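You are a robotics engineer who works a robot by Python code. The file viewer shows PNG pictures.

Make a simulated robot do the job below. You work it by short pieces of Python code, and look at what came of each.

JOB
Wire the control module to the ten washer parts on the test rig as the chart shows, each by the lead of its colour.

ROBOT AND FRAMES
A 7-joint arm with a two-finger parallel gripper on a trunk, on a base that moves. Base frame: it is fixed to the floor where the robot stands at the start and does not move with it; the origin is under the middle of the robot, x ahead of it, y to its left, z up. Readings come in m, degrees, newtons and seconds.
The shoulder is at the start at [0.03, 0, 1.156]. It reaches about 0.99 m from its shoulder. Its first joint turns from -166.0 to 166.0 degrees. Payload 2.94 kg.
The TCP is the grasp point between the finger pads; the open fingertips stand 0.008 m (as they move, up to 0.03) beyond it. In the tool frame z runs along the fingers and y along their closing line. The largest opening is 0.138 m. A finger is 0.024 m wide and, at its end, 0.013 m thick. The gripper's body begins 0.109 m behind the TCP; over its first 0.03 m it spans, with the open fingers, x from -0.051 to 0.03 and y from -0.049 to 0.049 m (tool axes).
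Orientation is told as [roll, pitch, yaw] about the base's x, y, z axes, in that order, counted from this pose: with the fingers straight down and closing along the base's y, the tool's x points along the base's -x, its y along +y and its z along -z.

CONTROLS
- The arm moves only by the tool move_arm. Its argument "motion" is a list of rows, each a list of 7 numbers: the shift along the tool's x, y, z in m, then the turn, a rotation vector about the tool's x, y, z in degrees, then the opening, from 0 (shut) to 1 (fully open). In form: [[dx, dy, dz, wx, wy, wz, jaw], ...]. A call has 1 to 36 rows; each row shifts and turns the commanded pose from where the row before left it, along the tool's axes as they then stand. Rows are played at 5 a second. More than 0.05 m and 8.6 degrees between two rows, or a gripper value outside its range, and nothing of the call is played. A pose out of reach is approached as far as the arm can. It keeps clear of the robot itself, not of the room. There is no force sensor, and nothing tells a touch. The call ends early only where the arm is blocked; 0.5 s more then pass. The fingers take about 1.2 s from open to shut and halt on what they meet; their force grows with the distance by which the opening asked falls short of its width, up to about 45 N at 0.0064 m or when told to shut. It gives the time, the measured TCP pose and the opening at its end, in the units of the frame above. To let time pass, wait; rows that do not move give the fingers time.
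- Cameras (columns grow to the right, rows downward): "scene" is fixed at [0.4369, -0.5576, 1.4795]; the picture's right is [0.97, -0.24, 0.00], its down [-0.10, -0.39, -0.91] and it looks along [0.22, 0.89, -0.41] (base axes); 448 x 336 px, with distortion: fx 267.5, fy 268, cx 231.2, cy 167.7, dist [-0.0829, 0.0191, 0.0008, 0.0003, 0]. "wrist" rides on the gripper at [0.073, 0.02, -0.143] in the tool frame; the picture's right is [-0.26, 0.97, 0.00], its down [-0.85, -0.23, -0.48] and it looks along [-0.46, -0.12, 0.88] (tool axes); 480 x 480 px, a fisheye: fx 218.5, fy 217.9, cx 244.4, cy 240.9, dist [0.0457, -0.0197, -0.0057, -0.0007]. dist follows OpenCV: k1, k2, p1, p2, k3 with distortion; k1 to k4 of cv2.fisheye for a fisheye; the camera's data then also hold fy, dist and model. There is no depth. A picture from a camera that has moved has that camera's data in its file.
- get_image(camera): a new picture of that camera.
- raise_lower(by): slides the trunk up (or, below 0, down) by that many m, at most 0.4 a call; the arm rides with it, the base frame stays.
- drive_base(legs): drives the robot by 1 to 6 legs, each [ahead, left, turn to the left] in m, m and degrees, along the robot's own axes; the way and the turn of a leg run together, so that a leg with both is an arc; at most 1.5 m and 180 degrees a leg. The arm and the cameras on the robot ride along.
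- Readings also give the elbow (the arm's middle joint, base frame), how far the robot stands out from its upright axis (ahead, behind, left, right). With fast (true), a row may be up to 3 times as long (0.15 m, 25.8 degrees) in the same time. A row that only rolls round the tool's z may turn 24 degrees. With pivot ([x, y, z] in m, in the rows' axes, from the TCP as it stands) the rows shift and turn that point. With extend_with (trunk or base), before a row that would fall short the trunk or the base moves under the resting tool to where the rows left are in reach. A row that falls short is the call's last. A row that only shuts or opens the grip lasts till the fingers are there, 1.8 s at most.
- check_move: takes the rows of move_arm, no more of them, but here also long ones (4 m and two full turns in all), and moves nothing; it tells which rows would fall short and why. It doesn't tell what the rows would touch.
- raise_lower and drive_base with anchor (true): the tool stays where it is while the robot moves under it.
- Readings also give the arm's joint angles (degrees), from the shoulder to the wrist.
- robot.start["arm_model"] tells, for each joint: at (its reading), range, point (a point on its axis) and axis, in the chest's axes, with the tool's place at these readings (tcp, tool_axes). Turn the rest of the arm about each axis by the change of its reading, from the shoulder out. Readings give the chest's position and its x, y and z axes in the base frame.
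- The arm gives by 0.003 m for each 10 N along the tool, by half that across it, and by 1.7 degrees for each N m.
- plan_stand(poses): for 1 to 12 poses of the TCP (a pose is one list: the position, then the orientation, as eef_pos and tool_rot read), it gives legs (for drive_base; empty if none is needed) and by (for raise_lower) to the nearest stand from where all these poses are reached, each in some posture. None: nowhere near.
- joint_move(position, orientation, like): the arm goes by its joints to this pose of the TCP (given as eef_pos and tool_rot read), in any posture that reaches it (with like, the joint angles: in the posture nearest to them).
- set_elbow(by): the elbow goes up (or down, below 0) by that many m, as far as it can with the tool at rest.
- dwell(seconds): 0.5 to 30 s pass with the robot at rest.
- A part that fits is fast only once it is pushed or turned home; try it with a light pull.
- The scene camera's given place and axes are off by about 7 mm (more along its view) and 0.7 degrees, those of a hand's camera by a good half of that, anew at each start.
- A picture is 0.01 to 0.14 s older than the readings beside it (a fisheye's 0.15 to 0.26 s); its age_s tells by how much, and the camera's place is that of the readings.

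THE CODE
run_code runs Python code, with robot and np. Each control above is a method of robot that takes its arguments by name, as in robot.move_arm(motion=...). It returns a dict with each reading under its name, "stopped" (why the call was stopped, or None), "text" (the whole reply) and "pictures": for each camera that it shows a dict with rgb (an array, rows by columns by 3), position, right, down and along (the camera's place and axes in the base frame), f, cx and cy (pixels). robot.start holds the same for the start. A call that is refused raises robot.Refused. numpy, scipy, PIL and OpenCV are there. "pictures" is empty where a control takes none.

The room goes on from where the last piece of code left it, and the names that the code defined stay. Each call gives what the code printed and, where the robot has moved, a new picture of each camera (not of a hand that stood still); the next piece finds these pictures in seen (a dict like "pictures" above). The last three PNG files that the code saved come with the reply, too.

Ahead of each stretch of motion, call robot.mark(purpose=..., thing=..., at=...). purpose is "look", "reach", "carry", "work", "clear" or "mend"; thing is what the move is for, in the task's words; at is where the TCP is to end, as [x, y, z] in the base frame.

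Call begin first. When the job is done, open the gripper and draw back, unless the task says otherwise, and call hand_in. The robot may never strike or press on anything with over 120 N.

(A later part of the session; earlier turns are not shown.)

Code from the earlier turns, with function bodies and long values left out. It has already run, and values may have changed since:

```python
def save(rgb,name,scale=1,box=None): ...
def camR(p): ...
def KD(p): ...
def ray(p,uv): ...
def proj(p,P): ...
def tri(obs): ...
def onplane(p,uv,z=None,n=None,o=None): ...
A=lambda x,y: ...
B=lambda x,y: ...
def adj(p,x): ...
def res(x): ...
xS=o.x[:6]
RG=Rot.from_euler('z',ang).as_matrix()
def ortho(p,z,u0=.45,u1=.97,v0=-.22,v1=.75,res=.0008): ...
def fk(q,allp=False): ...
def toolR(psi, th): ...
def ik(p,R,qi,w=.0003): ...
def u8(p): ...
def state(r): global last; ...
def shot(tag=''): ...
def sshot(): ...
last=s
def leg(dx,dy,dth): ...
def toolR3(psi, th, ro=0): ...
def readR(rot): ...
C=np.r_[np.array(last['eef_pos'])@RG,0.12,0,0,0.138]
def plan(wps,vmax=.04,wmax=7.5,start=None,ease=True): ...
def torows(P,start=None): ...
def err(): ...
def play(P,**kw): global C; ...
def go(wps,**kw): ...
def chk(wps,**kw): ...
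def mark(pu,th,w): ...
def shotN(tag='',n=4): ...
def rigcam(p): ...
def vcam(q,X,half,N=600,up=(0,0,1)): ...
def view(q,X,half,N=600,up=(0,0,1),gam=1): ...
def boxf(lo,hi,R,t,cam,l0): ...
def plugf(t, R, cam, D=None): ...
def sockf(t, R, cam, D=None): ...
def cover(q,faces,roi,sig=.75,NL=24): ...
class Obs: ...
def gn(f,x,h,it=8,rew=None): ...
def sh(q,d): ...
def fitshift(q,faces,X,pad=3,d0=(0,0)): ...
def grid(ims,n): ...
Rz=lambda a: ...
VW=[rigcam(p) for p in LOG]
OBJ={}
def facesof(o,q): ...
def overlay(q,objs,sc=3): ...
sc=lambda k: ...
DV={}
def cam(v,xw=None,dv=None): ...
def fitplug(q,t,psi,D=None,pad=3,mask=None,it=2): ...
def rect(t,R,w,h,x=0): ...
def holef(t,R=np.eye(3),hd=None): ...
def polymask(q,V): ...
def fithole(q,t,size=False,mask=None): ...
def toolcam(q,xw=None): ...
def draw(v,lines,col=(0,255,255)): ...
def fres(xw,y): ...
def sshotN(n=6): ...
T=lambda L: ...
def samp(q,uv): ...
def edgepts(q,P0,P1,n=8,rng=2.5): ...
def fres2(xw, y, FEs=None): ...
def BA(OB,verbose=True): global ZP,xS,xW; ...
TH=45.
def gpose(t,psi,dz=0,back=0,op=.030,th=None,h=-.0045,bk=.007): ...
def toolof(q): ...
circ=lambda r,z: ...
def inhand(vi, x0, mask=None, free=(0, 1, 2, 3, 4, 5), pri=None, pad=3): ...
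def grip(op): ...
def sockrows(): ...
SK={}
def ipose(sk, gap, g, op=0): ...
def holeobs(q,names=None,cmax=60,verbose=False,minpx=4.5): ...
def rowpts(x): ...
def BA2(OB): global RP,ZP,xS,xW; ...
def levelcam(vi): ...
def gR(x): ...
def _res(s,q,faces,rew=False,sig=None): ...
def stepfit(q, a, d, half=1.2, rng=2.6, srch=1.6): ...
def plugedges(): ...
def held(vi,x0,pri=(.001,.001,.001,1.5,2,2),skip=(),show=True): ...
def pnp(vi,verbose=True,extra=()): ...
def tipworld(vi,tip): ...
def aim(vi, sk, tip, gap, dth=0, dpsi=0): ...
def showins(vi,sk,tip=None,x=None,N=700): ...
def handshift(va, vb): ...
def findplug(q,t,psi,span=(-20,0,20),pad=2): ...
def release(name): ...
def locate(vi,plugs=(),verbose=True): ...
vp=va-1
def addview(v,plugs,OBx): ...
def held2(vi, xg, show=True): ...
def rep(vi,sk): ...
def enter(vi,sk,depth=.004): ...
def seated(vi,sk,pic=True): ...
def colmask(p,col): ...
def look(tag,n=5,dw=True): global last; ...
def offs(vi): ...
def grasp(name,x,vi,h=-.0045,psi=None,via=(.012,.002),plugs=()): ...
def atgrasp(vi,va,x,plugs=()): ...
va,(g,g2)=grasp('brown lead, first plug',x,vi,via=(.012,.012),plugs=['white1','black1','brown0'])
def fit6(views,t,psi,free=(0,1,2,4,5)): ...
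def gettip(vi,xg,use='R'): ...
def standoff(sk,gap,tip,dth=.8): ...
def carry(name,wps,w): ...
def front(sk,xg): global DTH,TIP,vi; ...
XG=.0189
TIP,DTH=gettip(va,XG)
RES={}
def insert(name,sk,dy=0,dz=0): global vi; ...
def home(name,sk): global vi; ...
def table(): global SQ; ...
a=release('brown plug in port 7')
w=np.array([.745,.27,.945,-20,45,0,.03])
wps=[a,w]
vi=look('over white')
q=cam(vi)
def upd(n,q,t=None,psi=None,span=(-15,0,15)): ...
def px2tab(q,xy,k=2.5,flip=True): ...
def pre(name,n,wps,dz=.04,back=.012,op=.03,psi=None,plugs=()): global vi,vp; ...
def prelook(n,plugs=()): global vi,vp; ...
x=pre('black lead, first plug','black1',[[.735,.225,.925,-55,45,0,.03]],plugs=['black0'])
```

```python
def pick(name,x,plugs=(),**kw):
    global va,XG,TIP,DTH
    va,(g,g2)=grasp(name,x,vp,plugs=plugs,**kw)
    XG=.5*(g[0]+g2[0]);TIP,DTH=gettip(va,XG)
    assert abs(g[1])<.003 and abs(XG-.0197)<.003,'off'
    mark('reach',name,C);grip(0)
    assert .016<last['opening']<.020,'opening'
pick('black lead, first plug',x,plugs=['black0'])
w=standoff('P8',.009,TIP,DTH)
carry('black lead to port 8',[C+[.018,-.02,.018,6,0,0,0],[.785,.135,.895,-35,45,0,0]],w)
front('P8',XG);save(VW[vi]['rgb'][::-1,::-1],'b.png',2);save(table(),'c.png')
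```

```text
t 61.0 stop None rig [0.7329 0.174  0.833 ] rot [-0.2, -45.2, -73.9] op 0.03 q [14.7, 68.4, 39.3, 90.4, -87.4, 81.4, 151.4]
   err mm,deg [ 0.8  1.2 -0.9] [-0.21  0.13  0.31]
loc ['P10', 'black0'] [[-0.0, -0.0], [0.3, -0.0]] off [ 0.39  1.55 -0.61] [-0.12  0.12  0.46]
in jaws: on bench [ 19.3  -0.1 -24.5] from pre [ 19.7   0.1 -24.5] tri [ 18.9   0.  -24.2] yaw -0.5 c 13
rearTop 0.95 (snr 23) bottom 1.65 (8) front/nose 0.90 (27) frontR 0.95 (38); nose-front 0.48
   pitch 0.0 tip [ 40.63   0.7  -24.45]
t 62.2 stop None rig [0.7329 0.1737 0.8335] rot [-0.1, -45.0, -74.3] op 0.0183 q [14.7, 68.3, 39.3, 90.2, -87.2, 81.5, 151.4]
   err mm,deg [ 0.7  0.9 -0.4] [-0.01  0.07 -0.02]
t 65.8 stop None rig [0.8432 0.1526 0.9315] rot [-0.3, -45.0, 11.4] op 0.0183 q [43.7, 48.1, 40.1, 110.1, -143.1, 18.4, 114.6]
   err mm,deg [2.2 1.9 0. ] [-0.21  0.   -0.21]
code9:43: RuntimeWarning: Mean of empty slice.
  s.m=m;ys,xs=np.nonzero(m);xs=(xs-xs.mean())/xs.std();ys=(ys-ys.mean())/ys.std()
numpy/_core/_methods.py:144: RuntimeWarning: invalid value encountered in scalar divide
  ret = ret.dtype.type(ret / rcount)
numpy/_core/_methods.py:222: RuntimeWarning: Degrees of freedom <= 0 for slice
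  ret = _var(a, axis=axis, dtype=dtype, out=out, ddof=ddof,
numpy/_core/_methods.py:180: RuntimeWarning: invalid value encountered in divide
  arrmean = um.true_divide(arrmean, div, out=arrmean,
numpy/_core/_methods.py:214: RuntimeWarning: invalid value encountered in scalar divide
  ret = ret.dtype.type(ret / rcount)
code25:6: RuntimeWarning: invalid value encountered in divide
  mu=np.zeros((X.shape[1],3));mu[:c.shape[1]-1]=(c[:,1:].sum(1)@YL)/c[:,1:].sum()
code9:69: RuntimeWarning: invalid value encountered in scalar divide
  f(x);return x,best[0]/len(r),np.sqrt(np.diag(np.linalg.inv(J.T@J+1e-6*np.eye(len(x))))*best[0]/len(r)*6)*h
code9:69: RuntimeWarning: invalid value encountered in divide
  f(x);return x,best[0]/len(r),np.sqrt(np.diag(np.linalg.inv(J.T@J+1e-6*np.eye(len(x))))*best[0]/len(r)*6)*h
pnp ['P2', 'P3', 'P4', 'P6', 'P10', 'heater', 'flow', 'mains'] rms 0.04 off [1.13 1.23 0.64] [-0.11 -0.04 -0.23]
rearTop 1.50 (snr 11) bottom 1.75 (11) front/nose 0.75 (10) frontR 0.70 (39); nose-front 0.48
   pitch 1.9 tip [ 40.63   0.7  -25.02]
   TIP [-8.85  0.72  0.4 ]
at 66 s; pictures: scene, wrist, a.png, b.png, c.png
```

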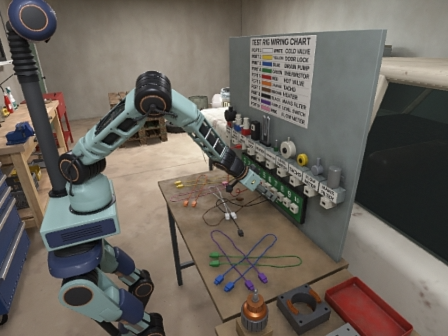

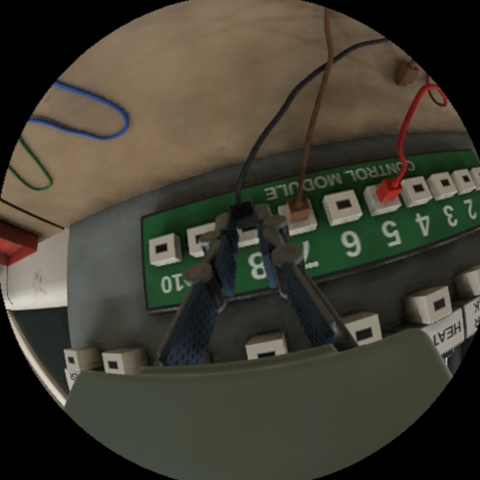

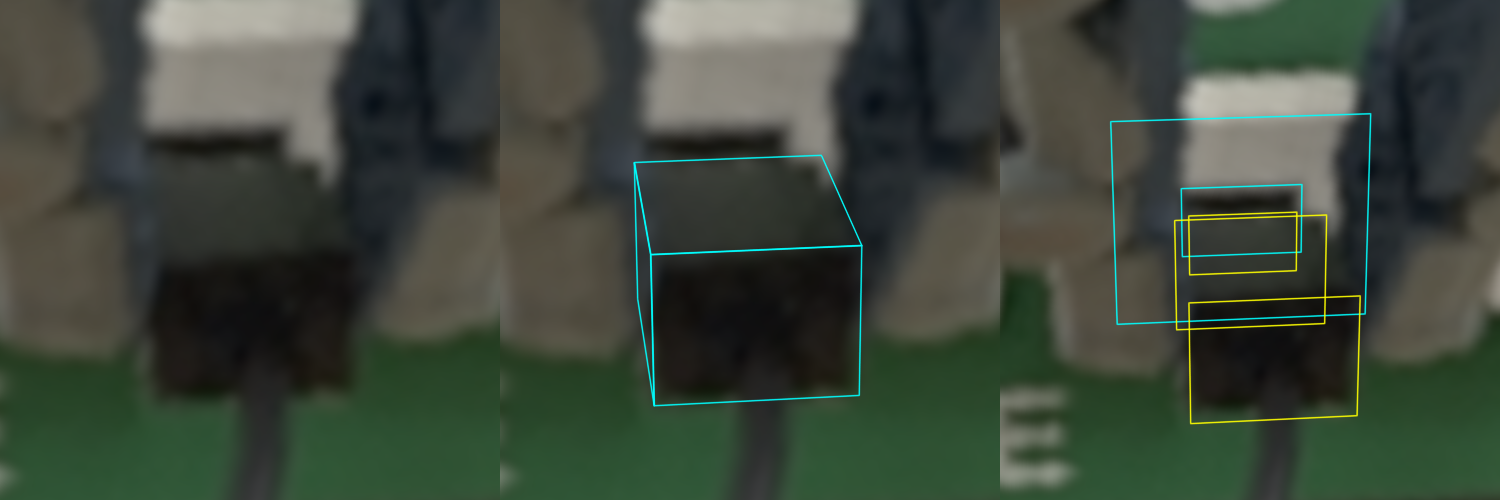

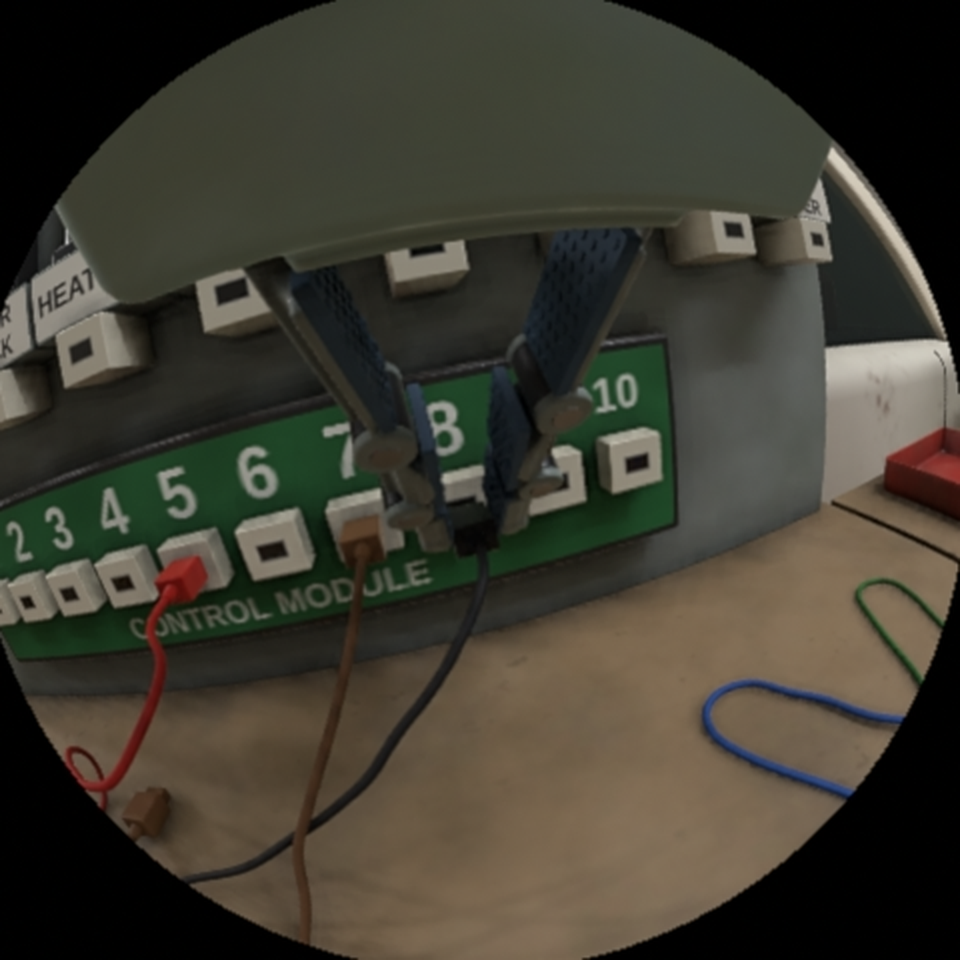

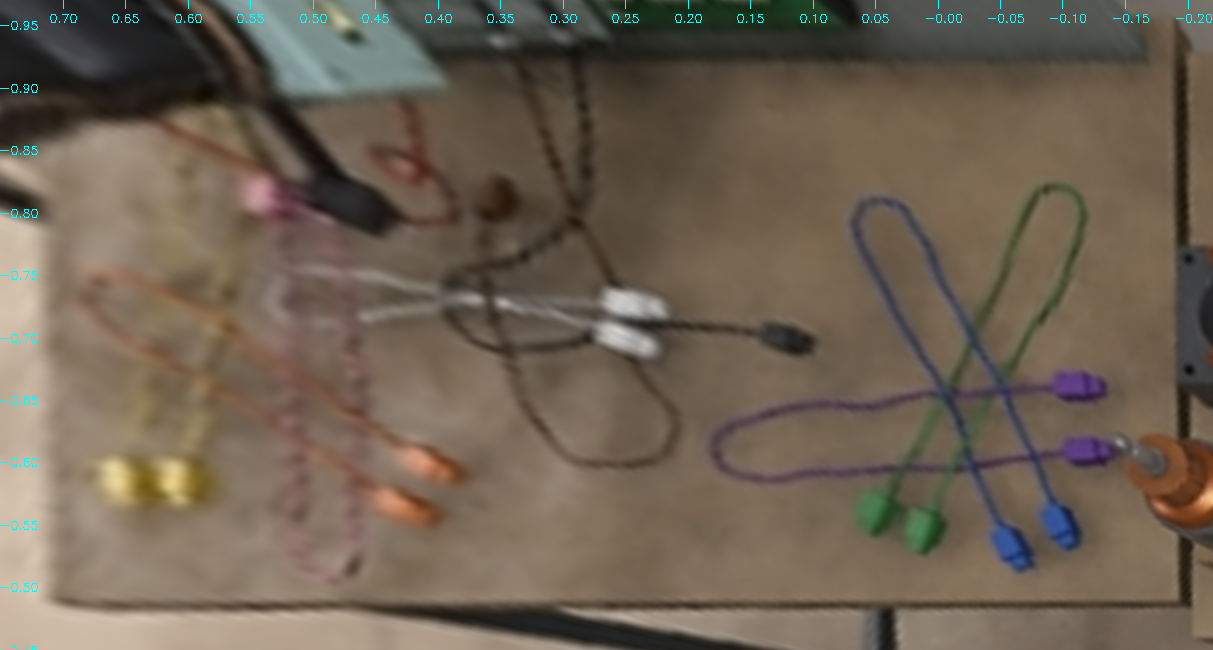

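```python
import warnings;warnings.filterwarnings('ignore')
ok=insert('black plug into port 8','P8')
im=table();save(im,'b.png')
upd('black0',SQ,[.697,.122],-103)
```

```text
t 67.6 stop None rig [0.8526 0.1512 0.93  ] rot [0.1, -46.7, 11.4] op 0.0183 q [44.8, 51.0, 42.0, 108.6, -145.7, 20.1, 114.6]
   err mm,deg [-3.9  1.2  0.3] [0.07 0.24 0.07]
pnp ['P2', 'P3', 'P4', 'P6', 'P10', 'heater'] rms 0.05 off [-2.84  1.11  0.51] [ 0.09  0.12 -0.07]
   TIP [ 3.45  0.07 -0.25]
t 69.1 stop None rig [0.8595 0.1509 0.9307] rot [0.1, -46.0, 11.4] op 0.0183 q [42.8, 50.6, 40.0, 106.7, -143.1, 18.1, 113.3]
   err mm,deg [-7.5  0.9  1. ] [0.07 0.94 0.07]
pnp ['P2', 'P3', 'P4', 'P6', 'P10', 'heater', 'mains'] rms 0.04 off [-7.94  1.06  1.05] [0.1  0.77 0.03]
   TIP [ 8.59  0.1  -0.17]
t 70.4 stop None rig [0.8584 0.1519 0.9299] rot [-0.2, -47.1, 11.7] op 0.0183 q [45.0, 51.5, 42.5, 108.1, -145.7, 20.3, 114.0]
   err mm,deg [2.5 1.9 0.2] [-0.14 -0.16  0.15]
pnp ['P2', 'P3', 'P4', 'P6', 'P10', 'heater', 'mains'] rms 0.03 off [2.57 0.99 0.3 ] [-0.03 -0.43  0.13]
   TIP [ 8.45  0.04 -0.06]
rearTop 1.50 (snr 14) bottom 1.95 (9) front/nose 0.80 (21) frontR 0.90 (34); nose-front 0.48
HOLDS
black0 [  0.7005   0.1171 -97.2906] 14 [0.0002 0.0005 1.0886]
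at 71 s; pictures: scene, wrist, a.png, b.png
```

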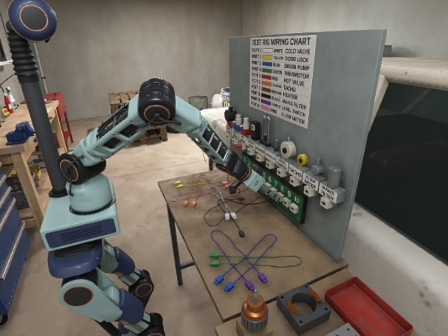

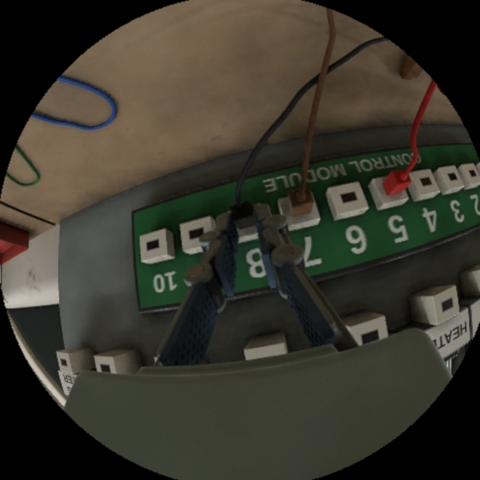

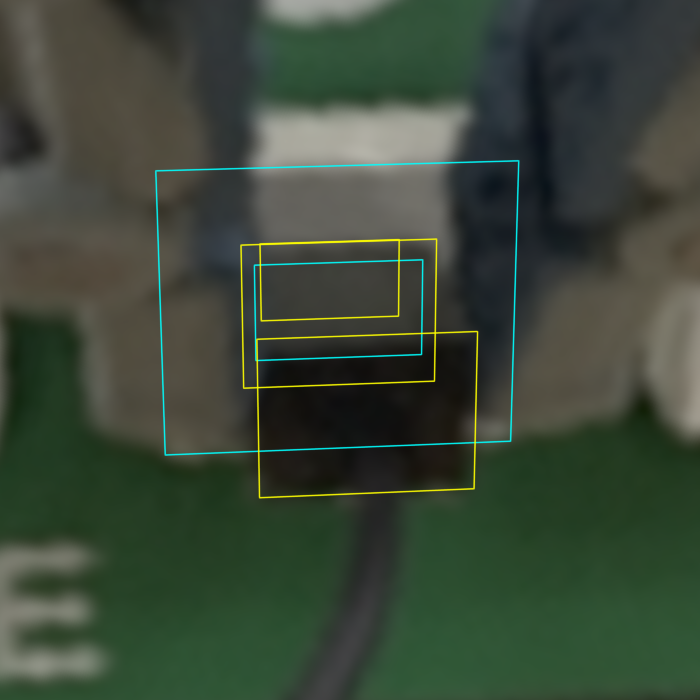

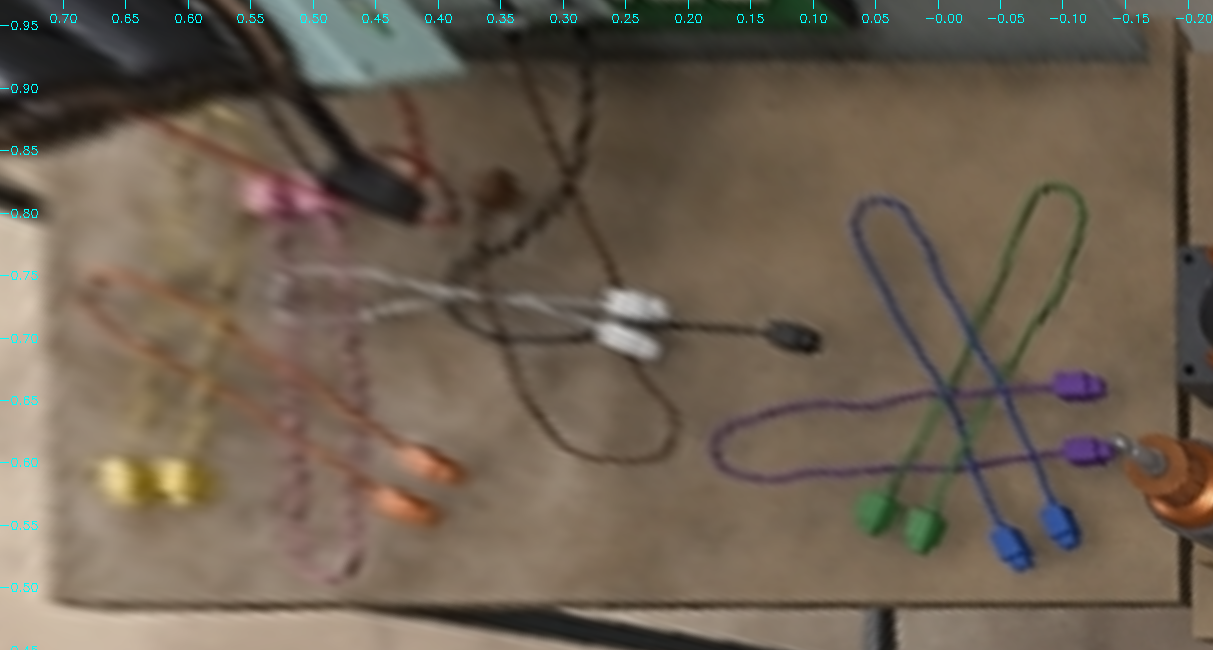

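```python
a=release('black plug in port 8')
x=pre('black lead, second plug','black0',[a,[.74,.16,.945,-50,45,0,.03]],plugs=['green0','green1','purple1'])
```

```text
t 72.1 stop None rig [0.8591 0.151  0.929 ] rot [0.0, -47.2, 11.6] op 0.0299 q [45.1, 51.8, 42.6, 107.8, -146.0, 20.3, 113.9]
   err mm,deg [ 1.2  1.  -0.7] [ 0.   -0.26  0.2 ]
t 75.7 stop None rig [0.7055 0.1491 0.8734] rot [-0.2, -45.2, -85.6] op 0.0296 q [17.8, 63.5, 40.1, 90.9, -78.5, 85.4, 153.8]
   err mm,deg [ 0.9  0.5 -0.6] [-0.18  0.16  0.15]
loc ['P10', 'green0', 'green1', 'purple1'] [[0.0, 0.0], [0.2, 0.3], [-0.2, -0.3], [0.0, -0.2]] off [ 0.61  0.98 -0.72] [-0.04 -0.03  0.41]
black0 [  0.7005   0.1179 -99.2224] 20 [0.0001 0.0001 0.2175]
  6dof [  0.7001   0.1164   0.8088   1.2553  -4.1214 -99.5035] 19
at 76 s; pictures: scene, wrist, a.png, b.png
```

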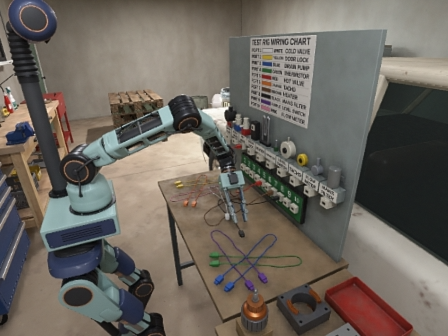

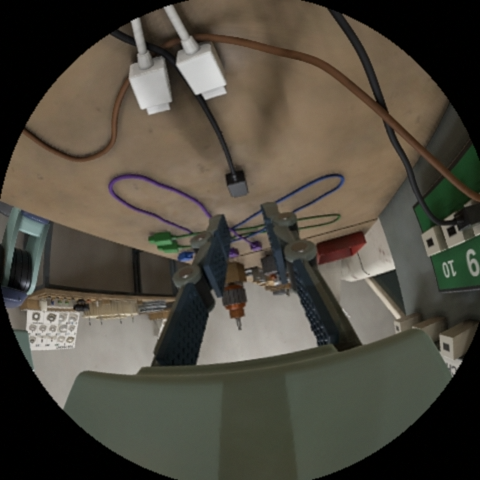

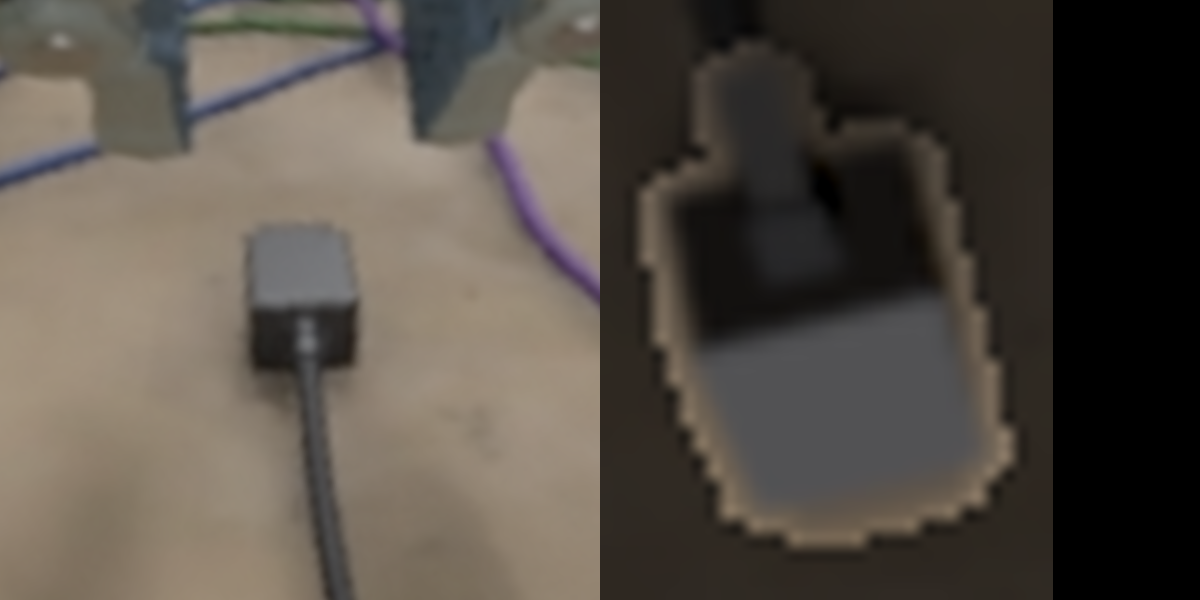

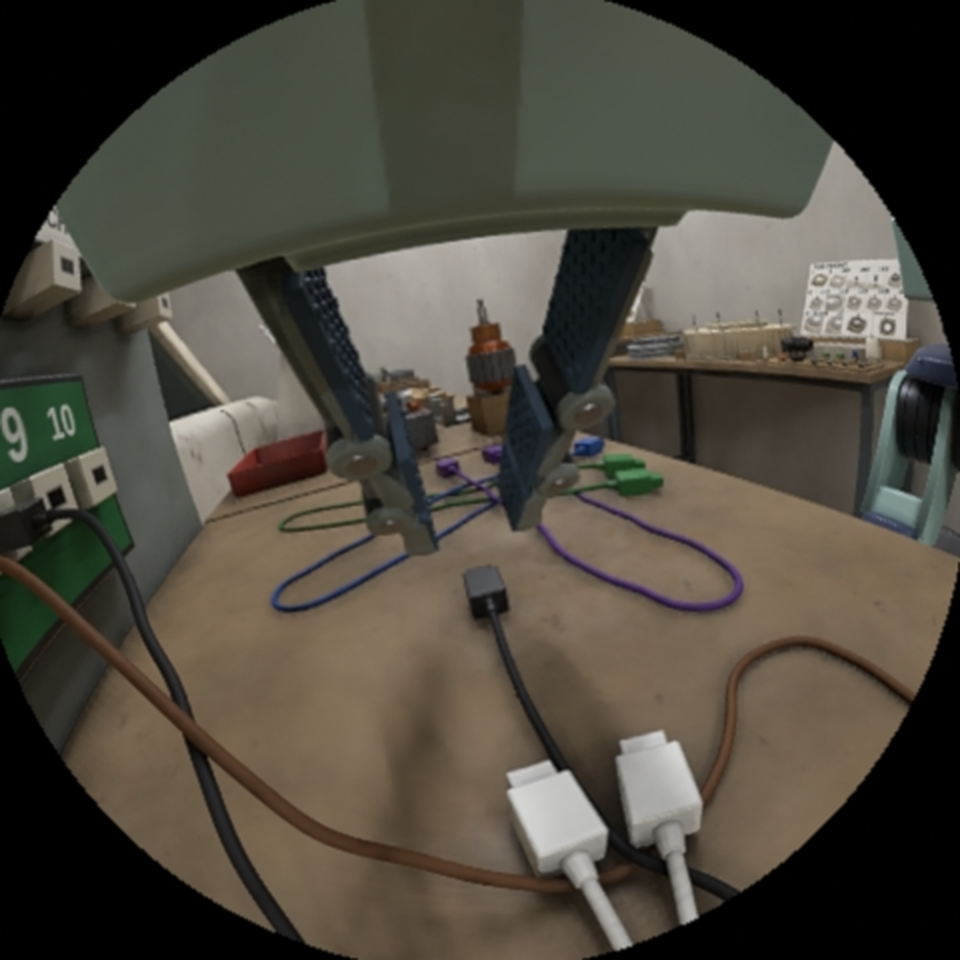

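```python
pick('black lead, second plug',x,plugs=['green0','green1','purple1'])
w=standoff('mains',.009,TIP,DTH+1)
carry('black lead to the mains filter',[C+[.003,.02,.06,0,0,0,0],[.735,.16,1.03,-65,45,0,0],[.765,.06,1.09,-25,45,0,0],[.775,-.07,1.065,-5,45,0,0]],w)
front('mains',XG);save(VW[vi]['rgb'][::-1,::-1],'b.png',2);save(table(),'c.png')
```

```text
t 77.5 stop None rig [0.7048 0.1365 0.8336] rot [-0.1, -45.2, -87.5] op 0.0295 q [17.8, 68.4, 38.2, 87.9, -80.3, 84.0, 155.5]
   err mm,deg [ 1.7  0.1 -1.1] [-0.19  0.1   0.25]
loc ['P10', 'green0', 'green1', 'purple1'] [[0.0, 0.0], [-0.3, 0.2], [5.1, -0.4], [-0.2, -0.1]] off [ 1.58  0.29 -0.87] [-0.16  0.02  0.22]
in jaws: on bench [ 19.3  -0.9 -25.1] from pre [ 19.1  -1.1 -25.1] tri [ 15.7  -0.7 -23.2] yaw -1.0 c 17
rearTop 0.40 (snr 30) bottom 0.65 (6) front/nose 0.45 (13) frontR 0.65 (15); nose-front 0.48
   pitch -0.6 tip [ 40.32   0.7  -24.65]
t 78.7 stop None rig [0.7045 0.1366 0.8336] rot [-0.1, -45.1, -87.6] op 0.0179 q [17.8, 68.4, 38.3, 88.0, -80.3, 83.9, 155.6]
   err mm,deg [ 1.4  0.2 -1.1] [-0.09  0.09  0.15]
t 83.5 stop None rig [ 0.8326 -0.1063  1.0515] rot [-0.2, -45.4, 11.5] op 0.0179 q [79.7, 67.4, 76.8, 84.3, -66.0, 34.6, 0.0]
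   err mm,deg [ 2.   0.8 -0.1] [-0.14 -0.01 -0.04]
pnp ['P9', 'P10', 'level', 'tacho', 'flow'] rms 0.06 off [1.91 0.44 0.19] [-0.14 -0.25 -0.03]
rearTop 0.35 (snr 14) bottom 0.50 (33) front/nose -0.10 (14) frontR -0.05 (41); nose-front 0.48
   pitch 1.0 tip [ 40.32   0.7  -25.61]
   TIP [-7.97  0.06 -0.29]
at 84 s; pictures: scene, wrist, a.png, b.png, c.png
```

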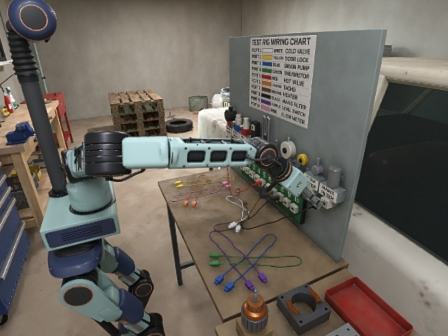

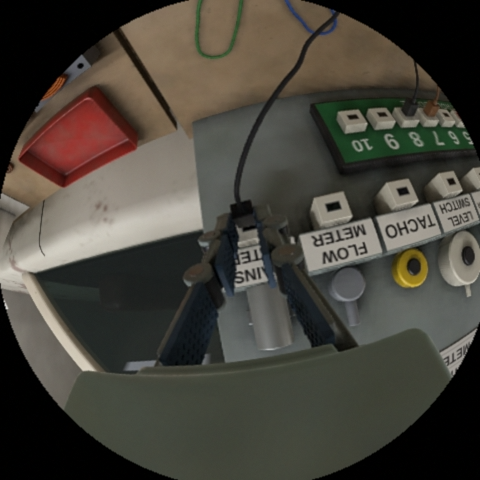

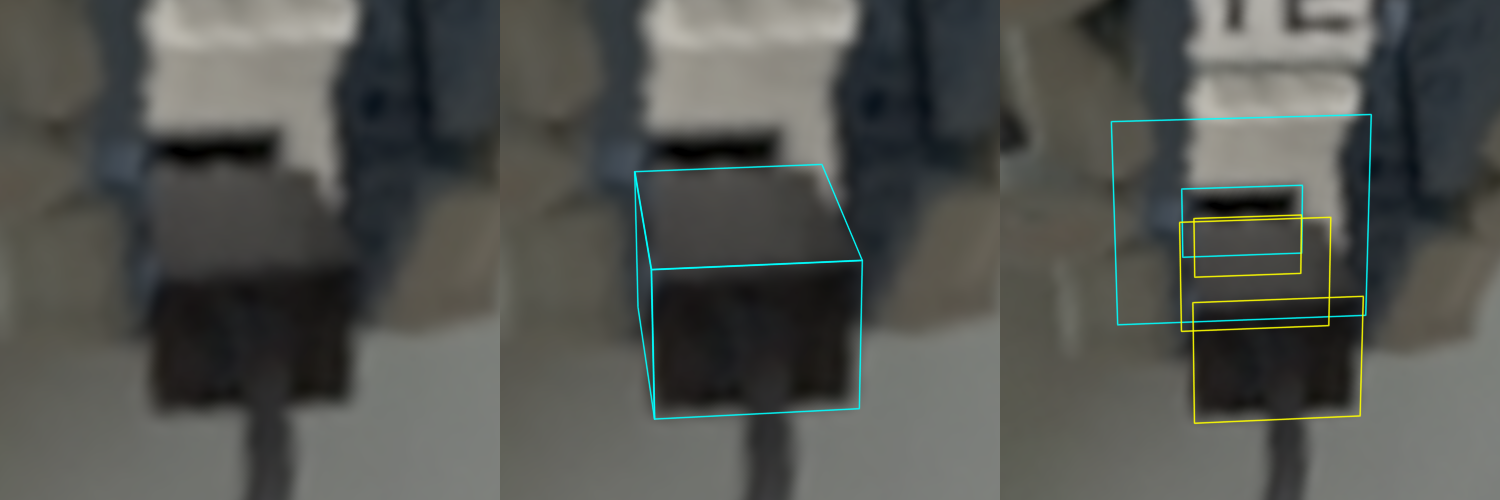

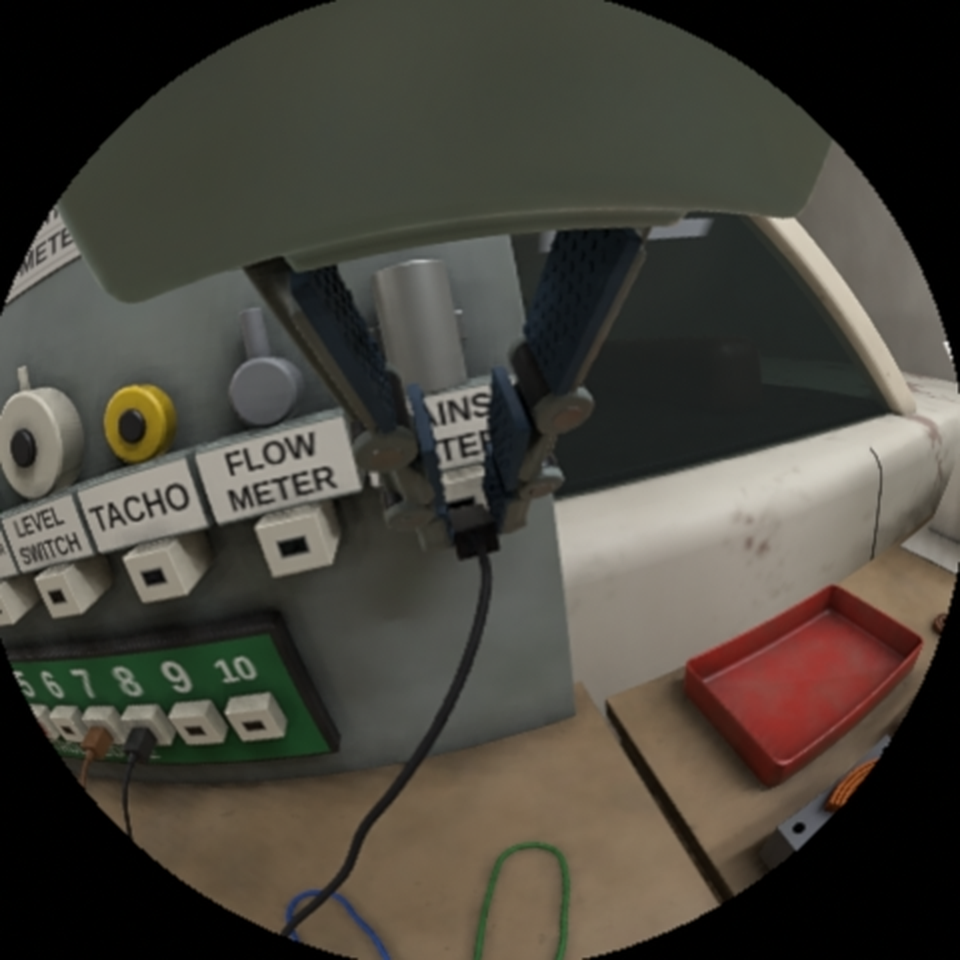

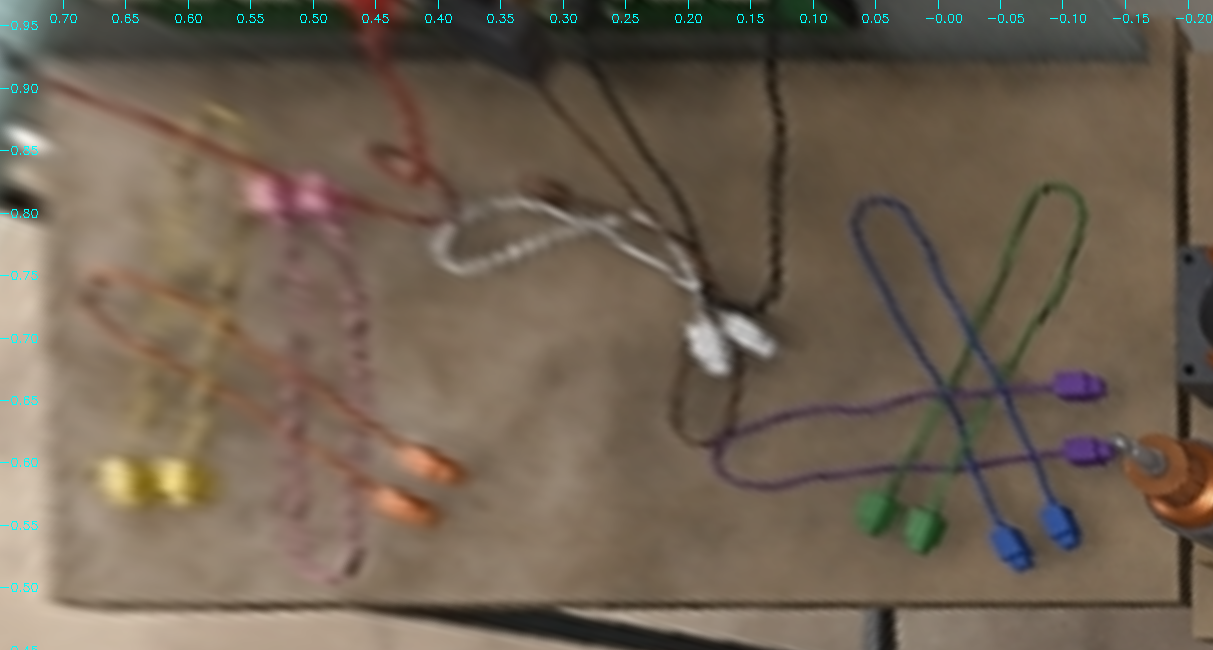

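```python
ok=insert('black plug into the mains filter','mains');print(last['elbow']@RG)
im=table();save(SQ['rgb'],'b.png',9,(195,170,305,250))
save(np.vstack([seated(vi,'P8'),seated(vi,'P7')]),'c.png')
```

```text
t 85.3 stop None rig [ 0.8443 -0.1056  1.0527] rot [-0.4, -45.6, 11.7] op 0.0179 q [77.6, 67.9, 76.3, 81.7, -65.6, 35.2, -0.7]
   err mm,deg [-1.6  1.6  1.2] [-0.28  0.37  0.01]
pnp ['P9', 'P10', 'level', 'tacho', 'flow'] rms 0.04 off [-2.4   0.15  1.08] [-0.3   0.29 -0.07]
   TIP [ 2.95 -0.4   0.5 ]
t 86.7 stop None rig [ 0.8506 -0.1065  1.0524] rot [0.2, -45.0, 11.3] op 0.0179 q [76.2, 68.5, 76.4, 79.5, -64.7, 36.6, -1.7]
   err mm,deg [-6.7  0.6  0.9] [0.14 0.97 0.04]
pnp ['P9', 'P10', 'level', 'tacho', 'flow'] rms 0.02 off [-8.69  0.02  1.47] [ 0.06  0.76 -0.08]
   TIP [ 7.9  -0.37  0.57]
t 88.0 stop None rig [ 0.8495 -0.1069  1.0516] rot [-0.1, -46.2, 11.5] op 0.0179 q [77.4, 68.0, 76.0, 81.5, -65.3, 34.3, -0.8]
   err mm,deg [4.1 0.3 0.1] [-0.07 -0.23  0.03]
pnp ['P9', 'P10', 'level', 'tacho', 'flow'] rms 0.04 off [2.71 0.18 0.5 ] [-0.12 -0.53 -0.14]
   TIP [ 7.98 -0.34  0.51]
rearTop 0.40 (snr 15) bottom 0.50 (31) front/nose -0.10 (21) frontR 0.05 (30); nose-front 0.48
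HOLDS
[ 0.3036 -0.0696  1.282 ]
seat P8 gap mm [0.3] +- [0.1] 19
seat P7 gap mm [-0.] +- [0.2] 21
at 89 s; pictures: scene, wrist, a.png, b.png, c.png
```

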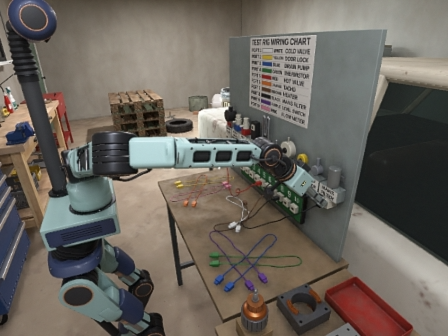

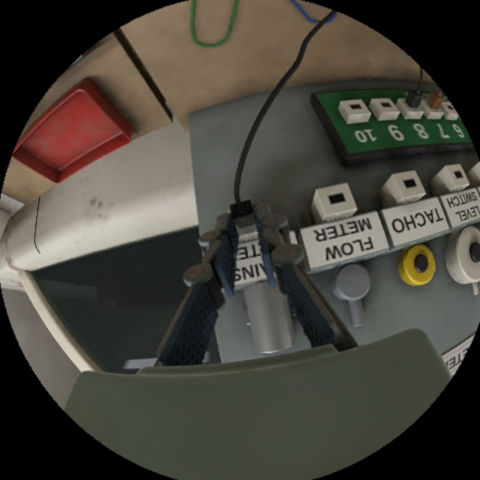

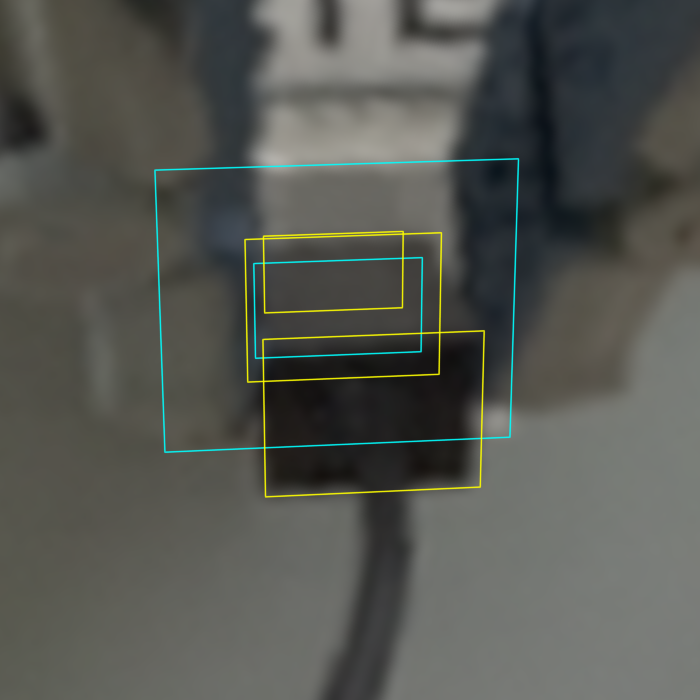

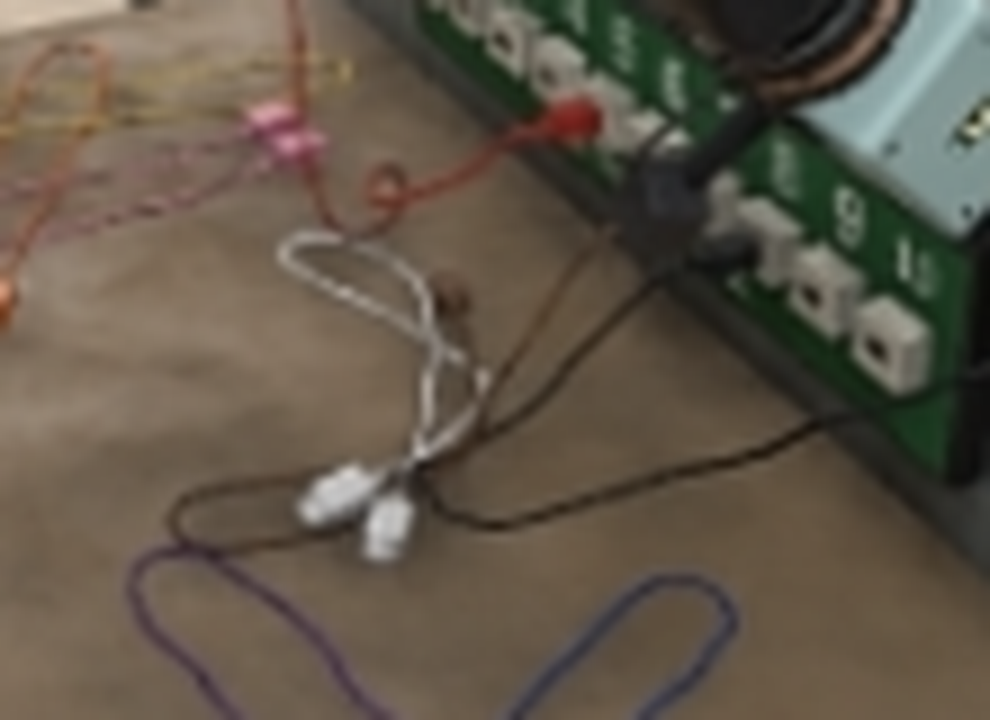

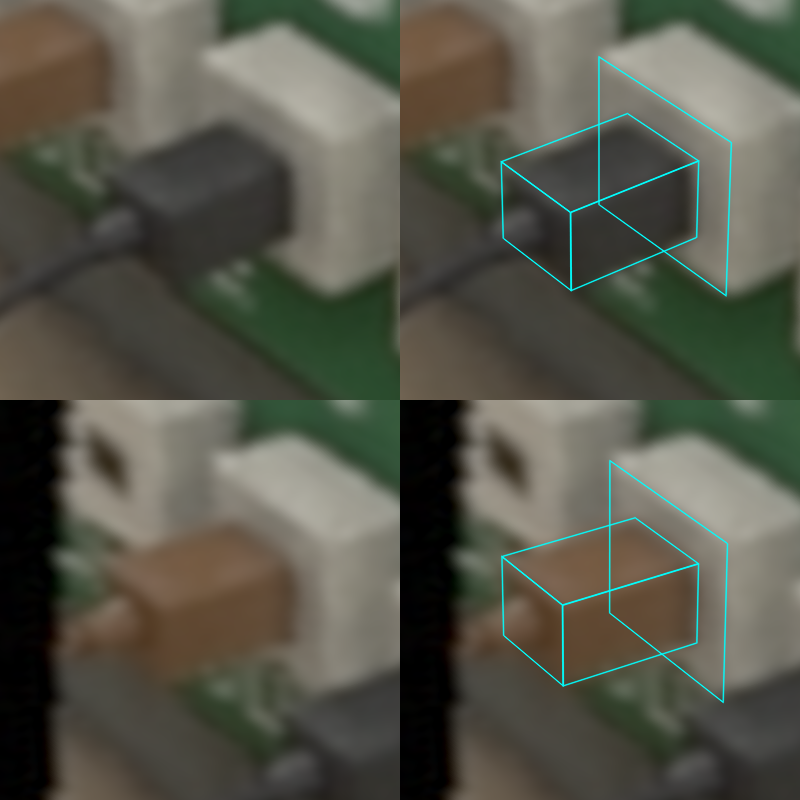

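```python
a=release('black plug in the mains filter')
w=np.array([.715,.155,.915,0,25,0,.045])
wps=[a,[.72,.02,1.03,0,38,0,.04],w];chk(wps);mark('look','white and brown leads caught by the black lead',w)
go(wps,vmax=.04)
vi=look('tangle',8);pnp(vi);q=cam(vi)
save(q['rgb'][::-1,::-1],'b.png',2);save(view(q,[.73,.19,.81],.10,1300,(1,0,0),.7)['rgb'],'a.png')
```

```text
t 89.2 stop None rig [ 0.8488 -0.1072  1.0506] rot [0.3, -45.9, 11.2] op 0.0296 q [77.2, 68.2, 76.0, 81.2, -65.1, 34.7, -1.0]
   err mm,deg [ 1.4 -0.  -0.9] [0.21 0.07 0.02]
12 every row is in reach
t 92.4 stop None rig [0.7174 0.1558 0.915 ] rot [0.1, -25.2, 11.4] op 0.045 q [58.5, 46.5, 56.1, 120.0, -87.2, 28.0, 58.8]
   err mm,deg [2.4 0.8 0. ] [ 0.09 -0.2   0.04]
pnp ['P1', 'P2', 'P3', 'P4', 'P9', 'P10', 'door'] rms 0.03 off [ 2.67  0.15 -0.33] [ 0.08 -0.3  -0.1 ]
at 93 s; pictures: scene, wrist, b.png, a.png
```

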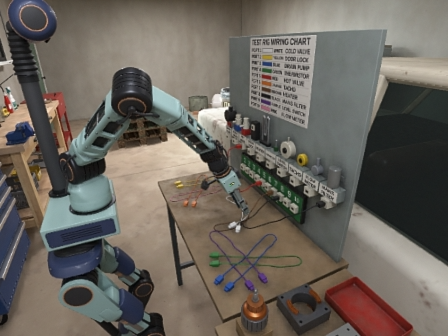

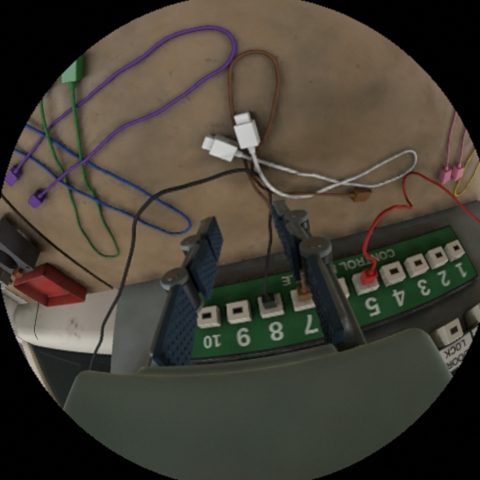

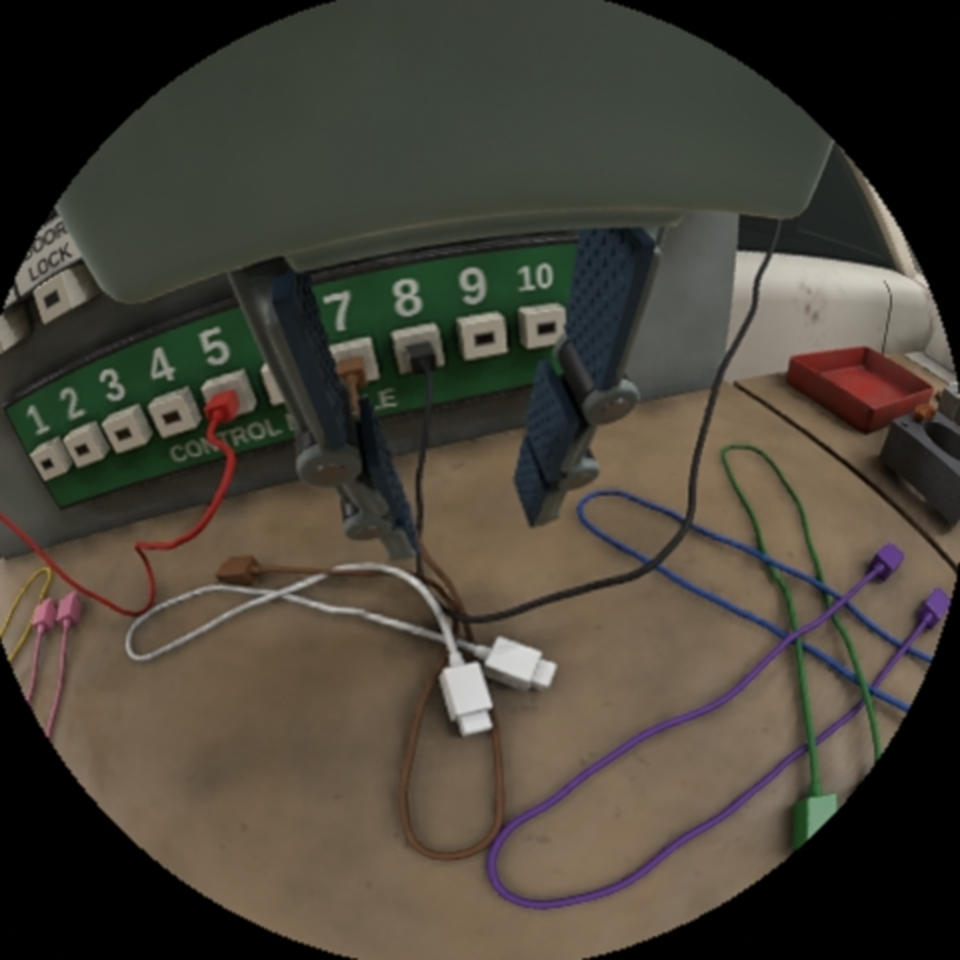

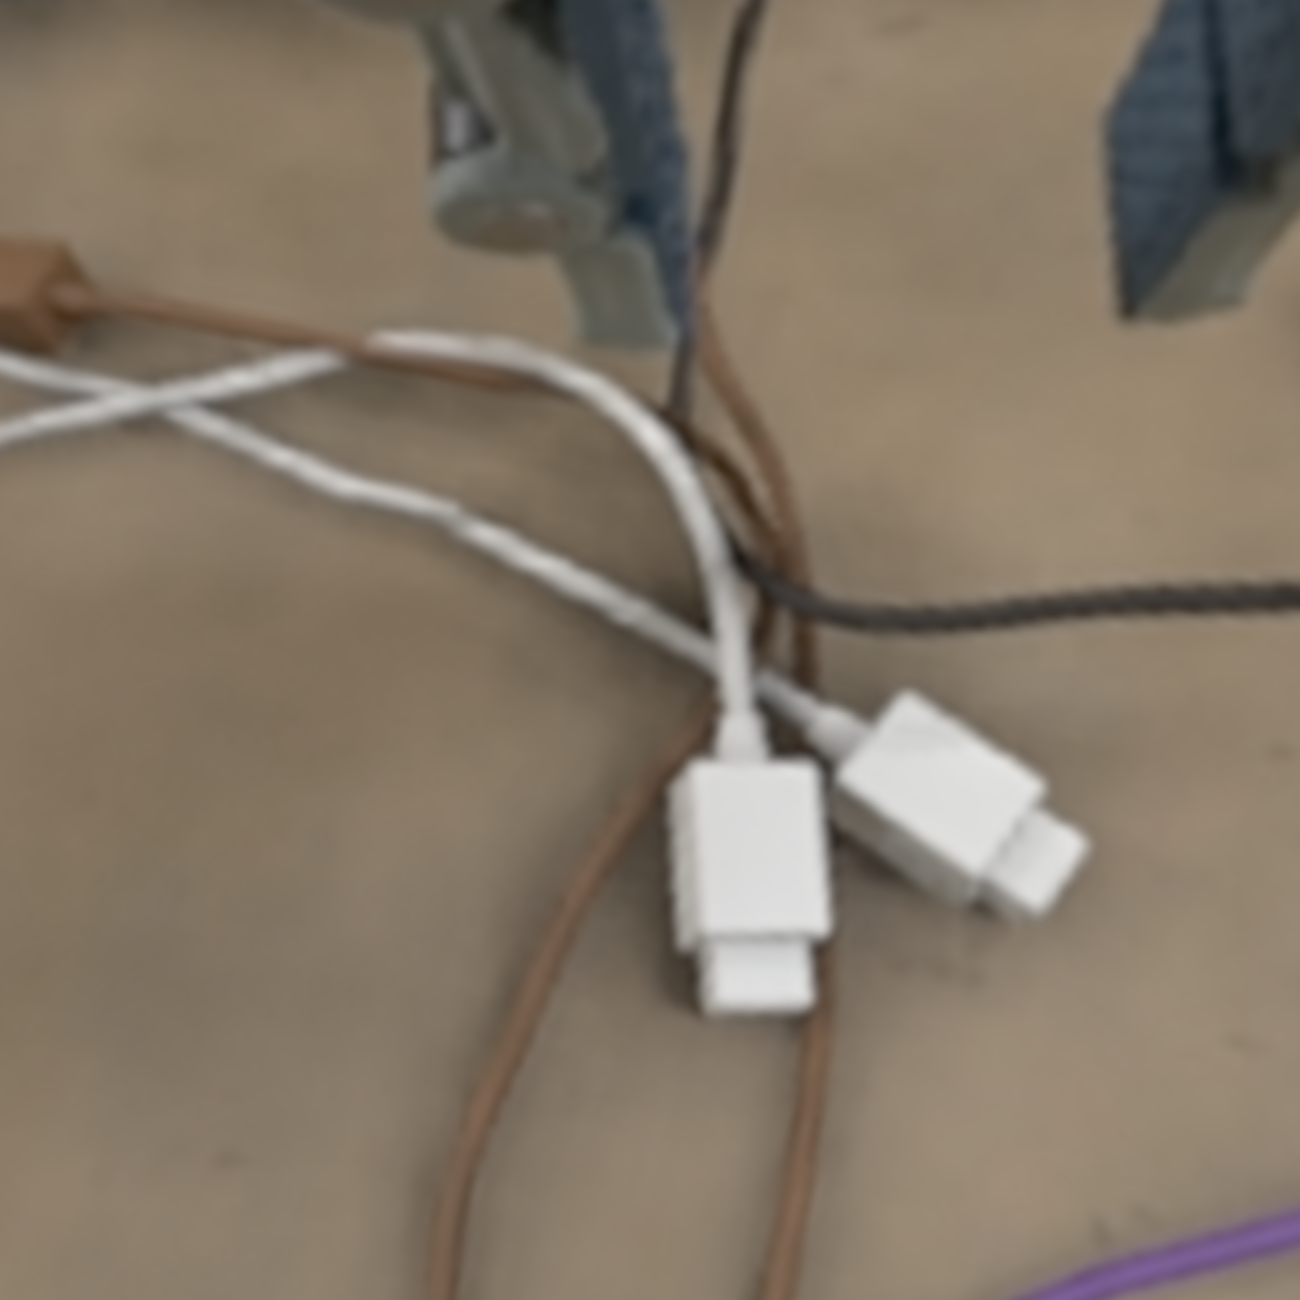

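```python
im=table()
def fit6q(qs,x0,free=(0,1,2,3,4,5),it=4):
    x0=np.array(x0,float);free=list(free)
    def full(y): x=x0.copy();x[free]=y;return x
    ff=lambda y,q:plugf(full(y)[:3],gR(full(y)),q['position']);y=x0[free];h=np.array([.0003,.0003,.0004,1.2,1,1])[free]
    for k in range(it):
        obs=[Obs(q,ff(y,q),3 if k<2 else 2) for q in qs]
        y,c,sd=gn(lambda y:np.concatenate([ob.res(q,ff(y,q)) for ob,q in zip(obs,qs)]),y,h,rew=(lambda y:[ob.res(q,ff(y,q),True) for ob,q in zip(obs,qs)]) if k else None)
    return full(y),c,sd,obs
def multi(qs,t,psis,pitches=(0,),rolls=(0,),free=(0,1,2,3,4,5)):
    R_=[fit6q(qs,np.r_[t,r,p,a],free) for a in psis for p in pitches for r in rolls];R_.sort(key=lambda a:a[1])
    for a in R_[:3]: print('   ',a[0].round(4),round(a[1],1))
    return R_[0]
vv=vcam(q,[.73,.19,.81],.10,1300,(1,0,0))
pics=[];F={}
for n,px,z,ps,pt in(('Wa',(750,850),.817,(180,),(10,25)),('Wb',(935,795),.811,(-125,),(0,12))):
    t=onplane(vv,px,z=z);print(n);F[n]=multi([q,SQ],t,ps,pt);pics+=[o.pic(250) for o in F[n][3]]
t=px2tab(q,(237,570),2);print('brown0',t);F['b']=multi([q,SQ],t,(45,65,85),(0,),(0,90));pics+=[o.pic(250) for o in F['b'][3]]
save(grid(pics,2),'a.png');save(view(q,t,.06,800,(1,0,0),.7)['rgb'],'b.png')
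```

```text
Wa
    [  0.6937   0.1763   0.8106 -15.857   13.7095 181.5833] 46.0
    [  0.6937   0.1763   0.8106 -15.8221  12.8704 181.6094] 47.8
Wb
    [   0.7031    0.1492    0.8078    1.3185    5.9807 -129.6084] 59.1
    [   0.7032    0.1492    0.8078    1.4913    6.3114 -129.5922] 59.7
brown0 [0.8204 0.3155 0.8088]
    [ 0.8193  0.3147  0.8086 -1.7054 -2.5569 80.68  ] 31.8
    [ 0.8143  0.3113  0.8139 -4.0265 -4.1389 79.8446] 33.5
    [ 0.8091  0.3079  0.8176 -0.838   1.4901 74.0162] 37.3
at 93 s; pictures: a.png, b.png
```

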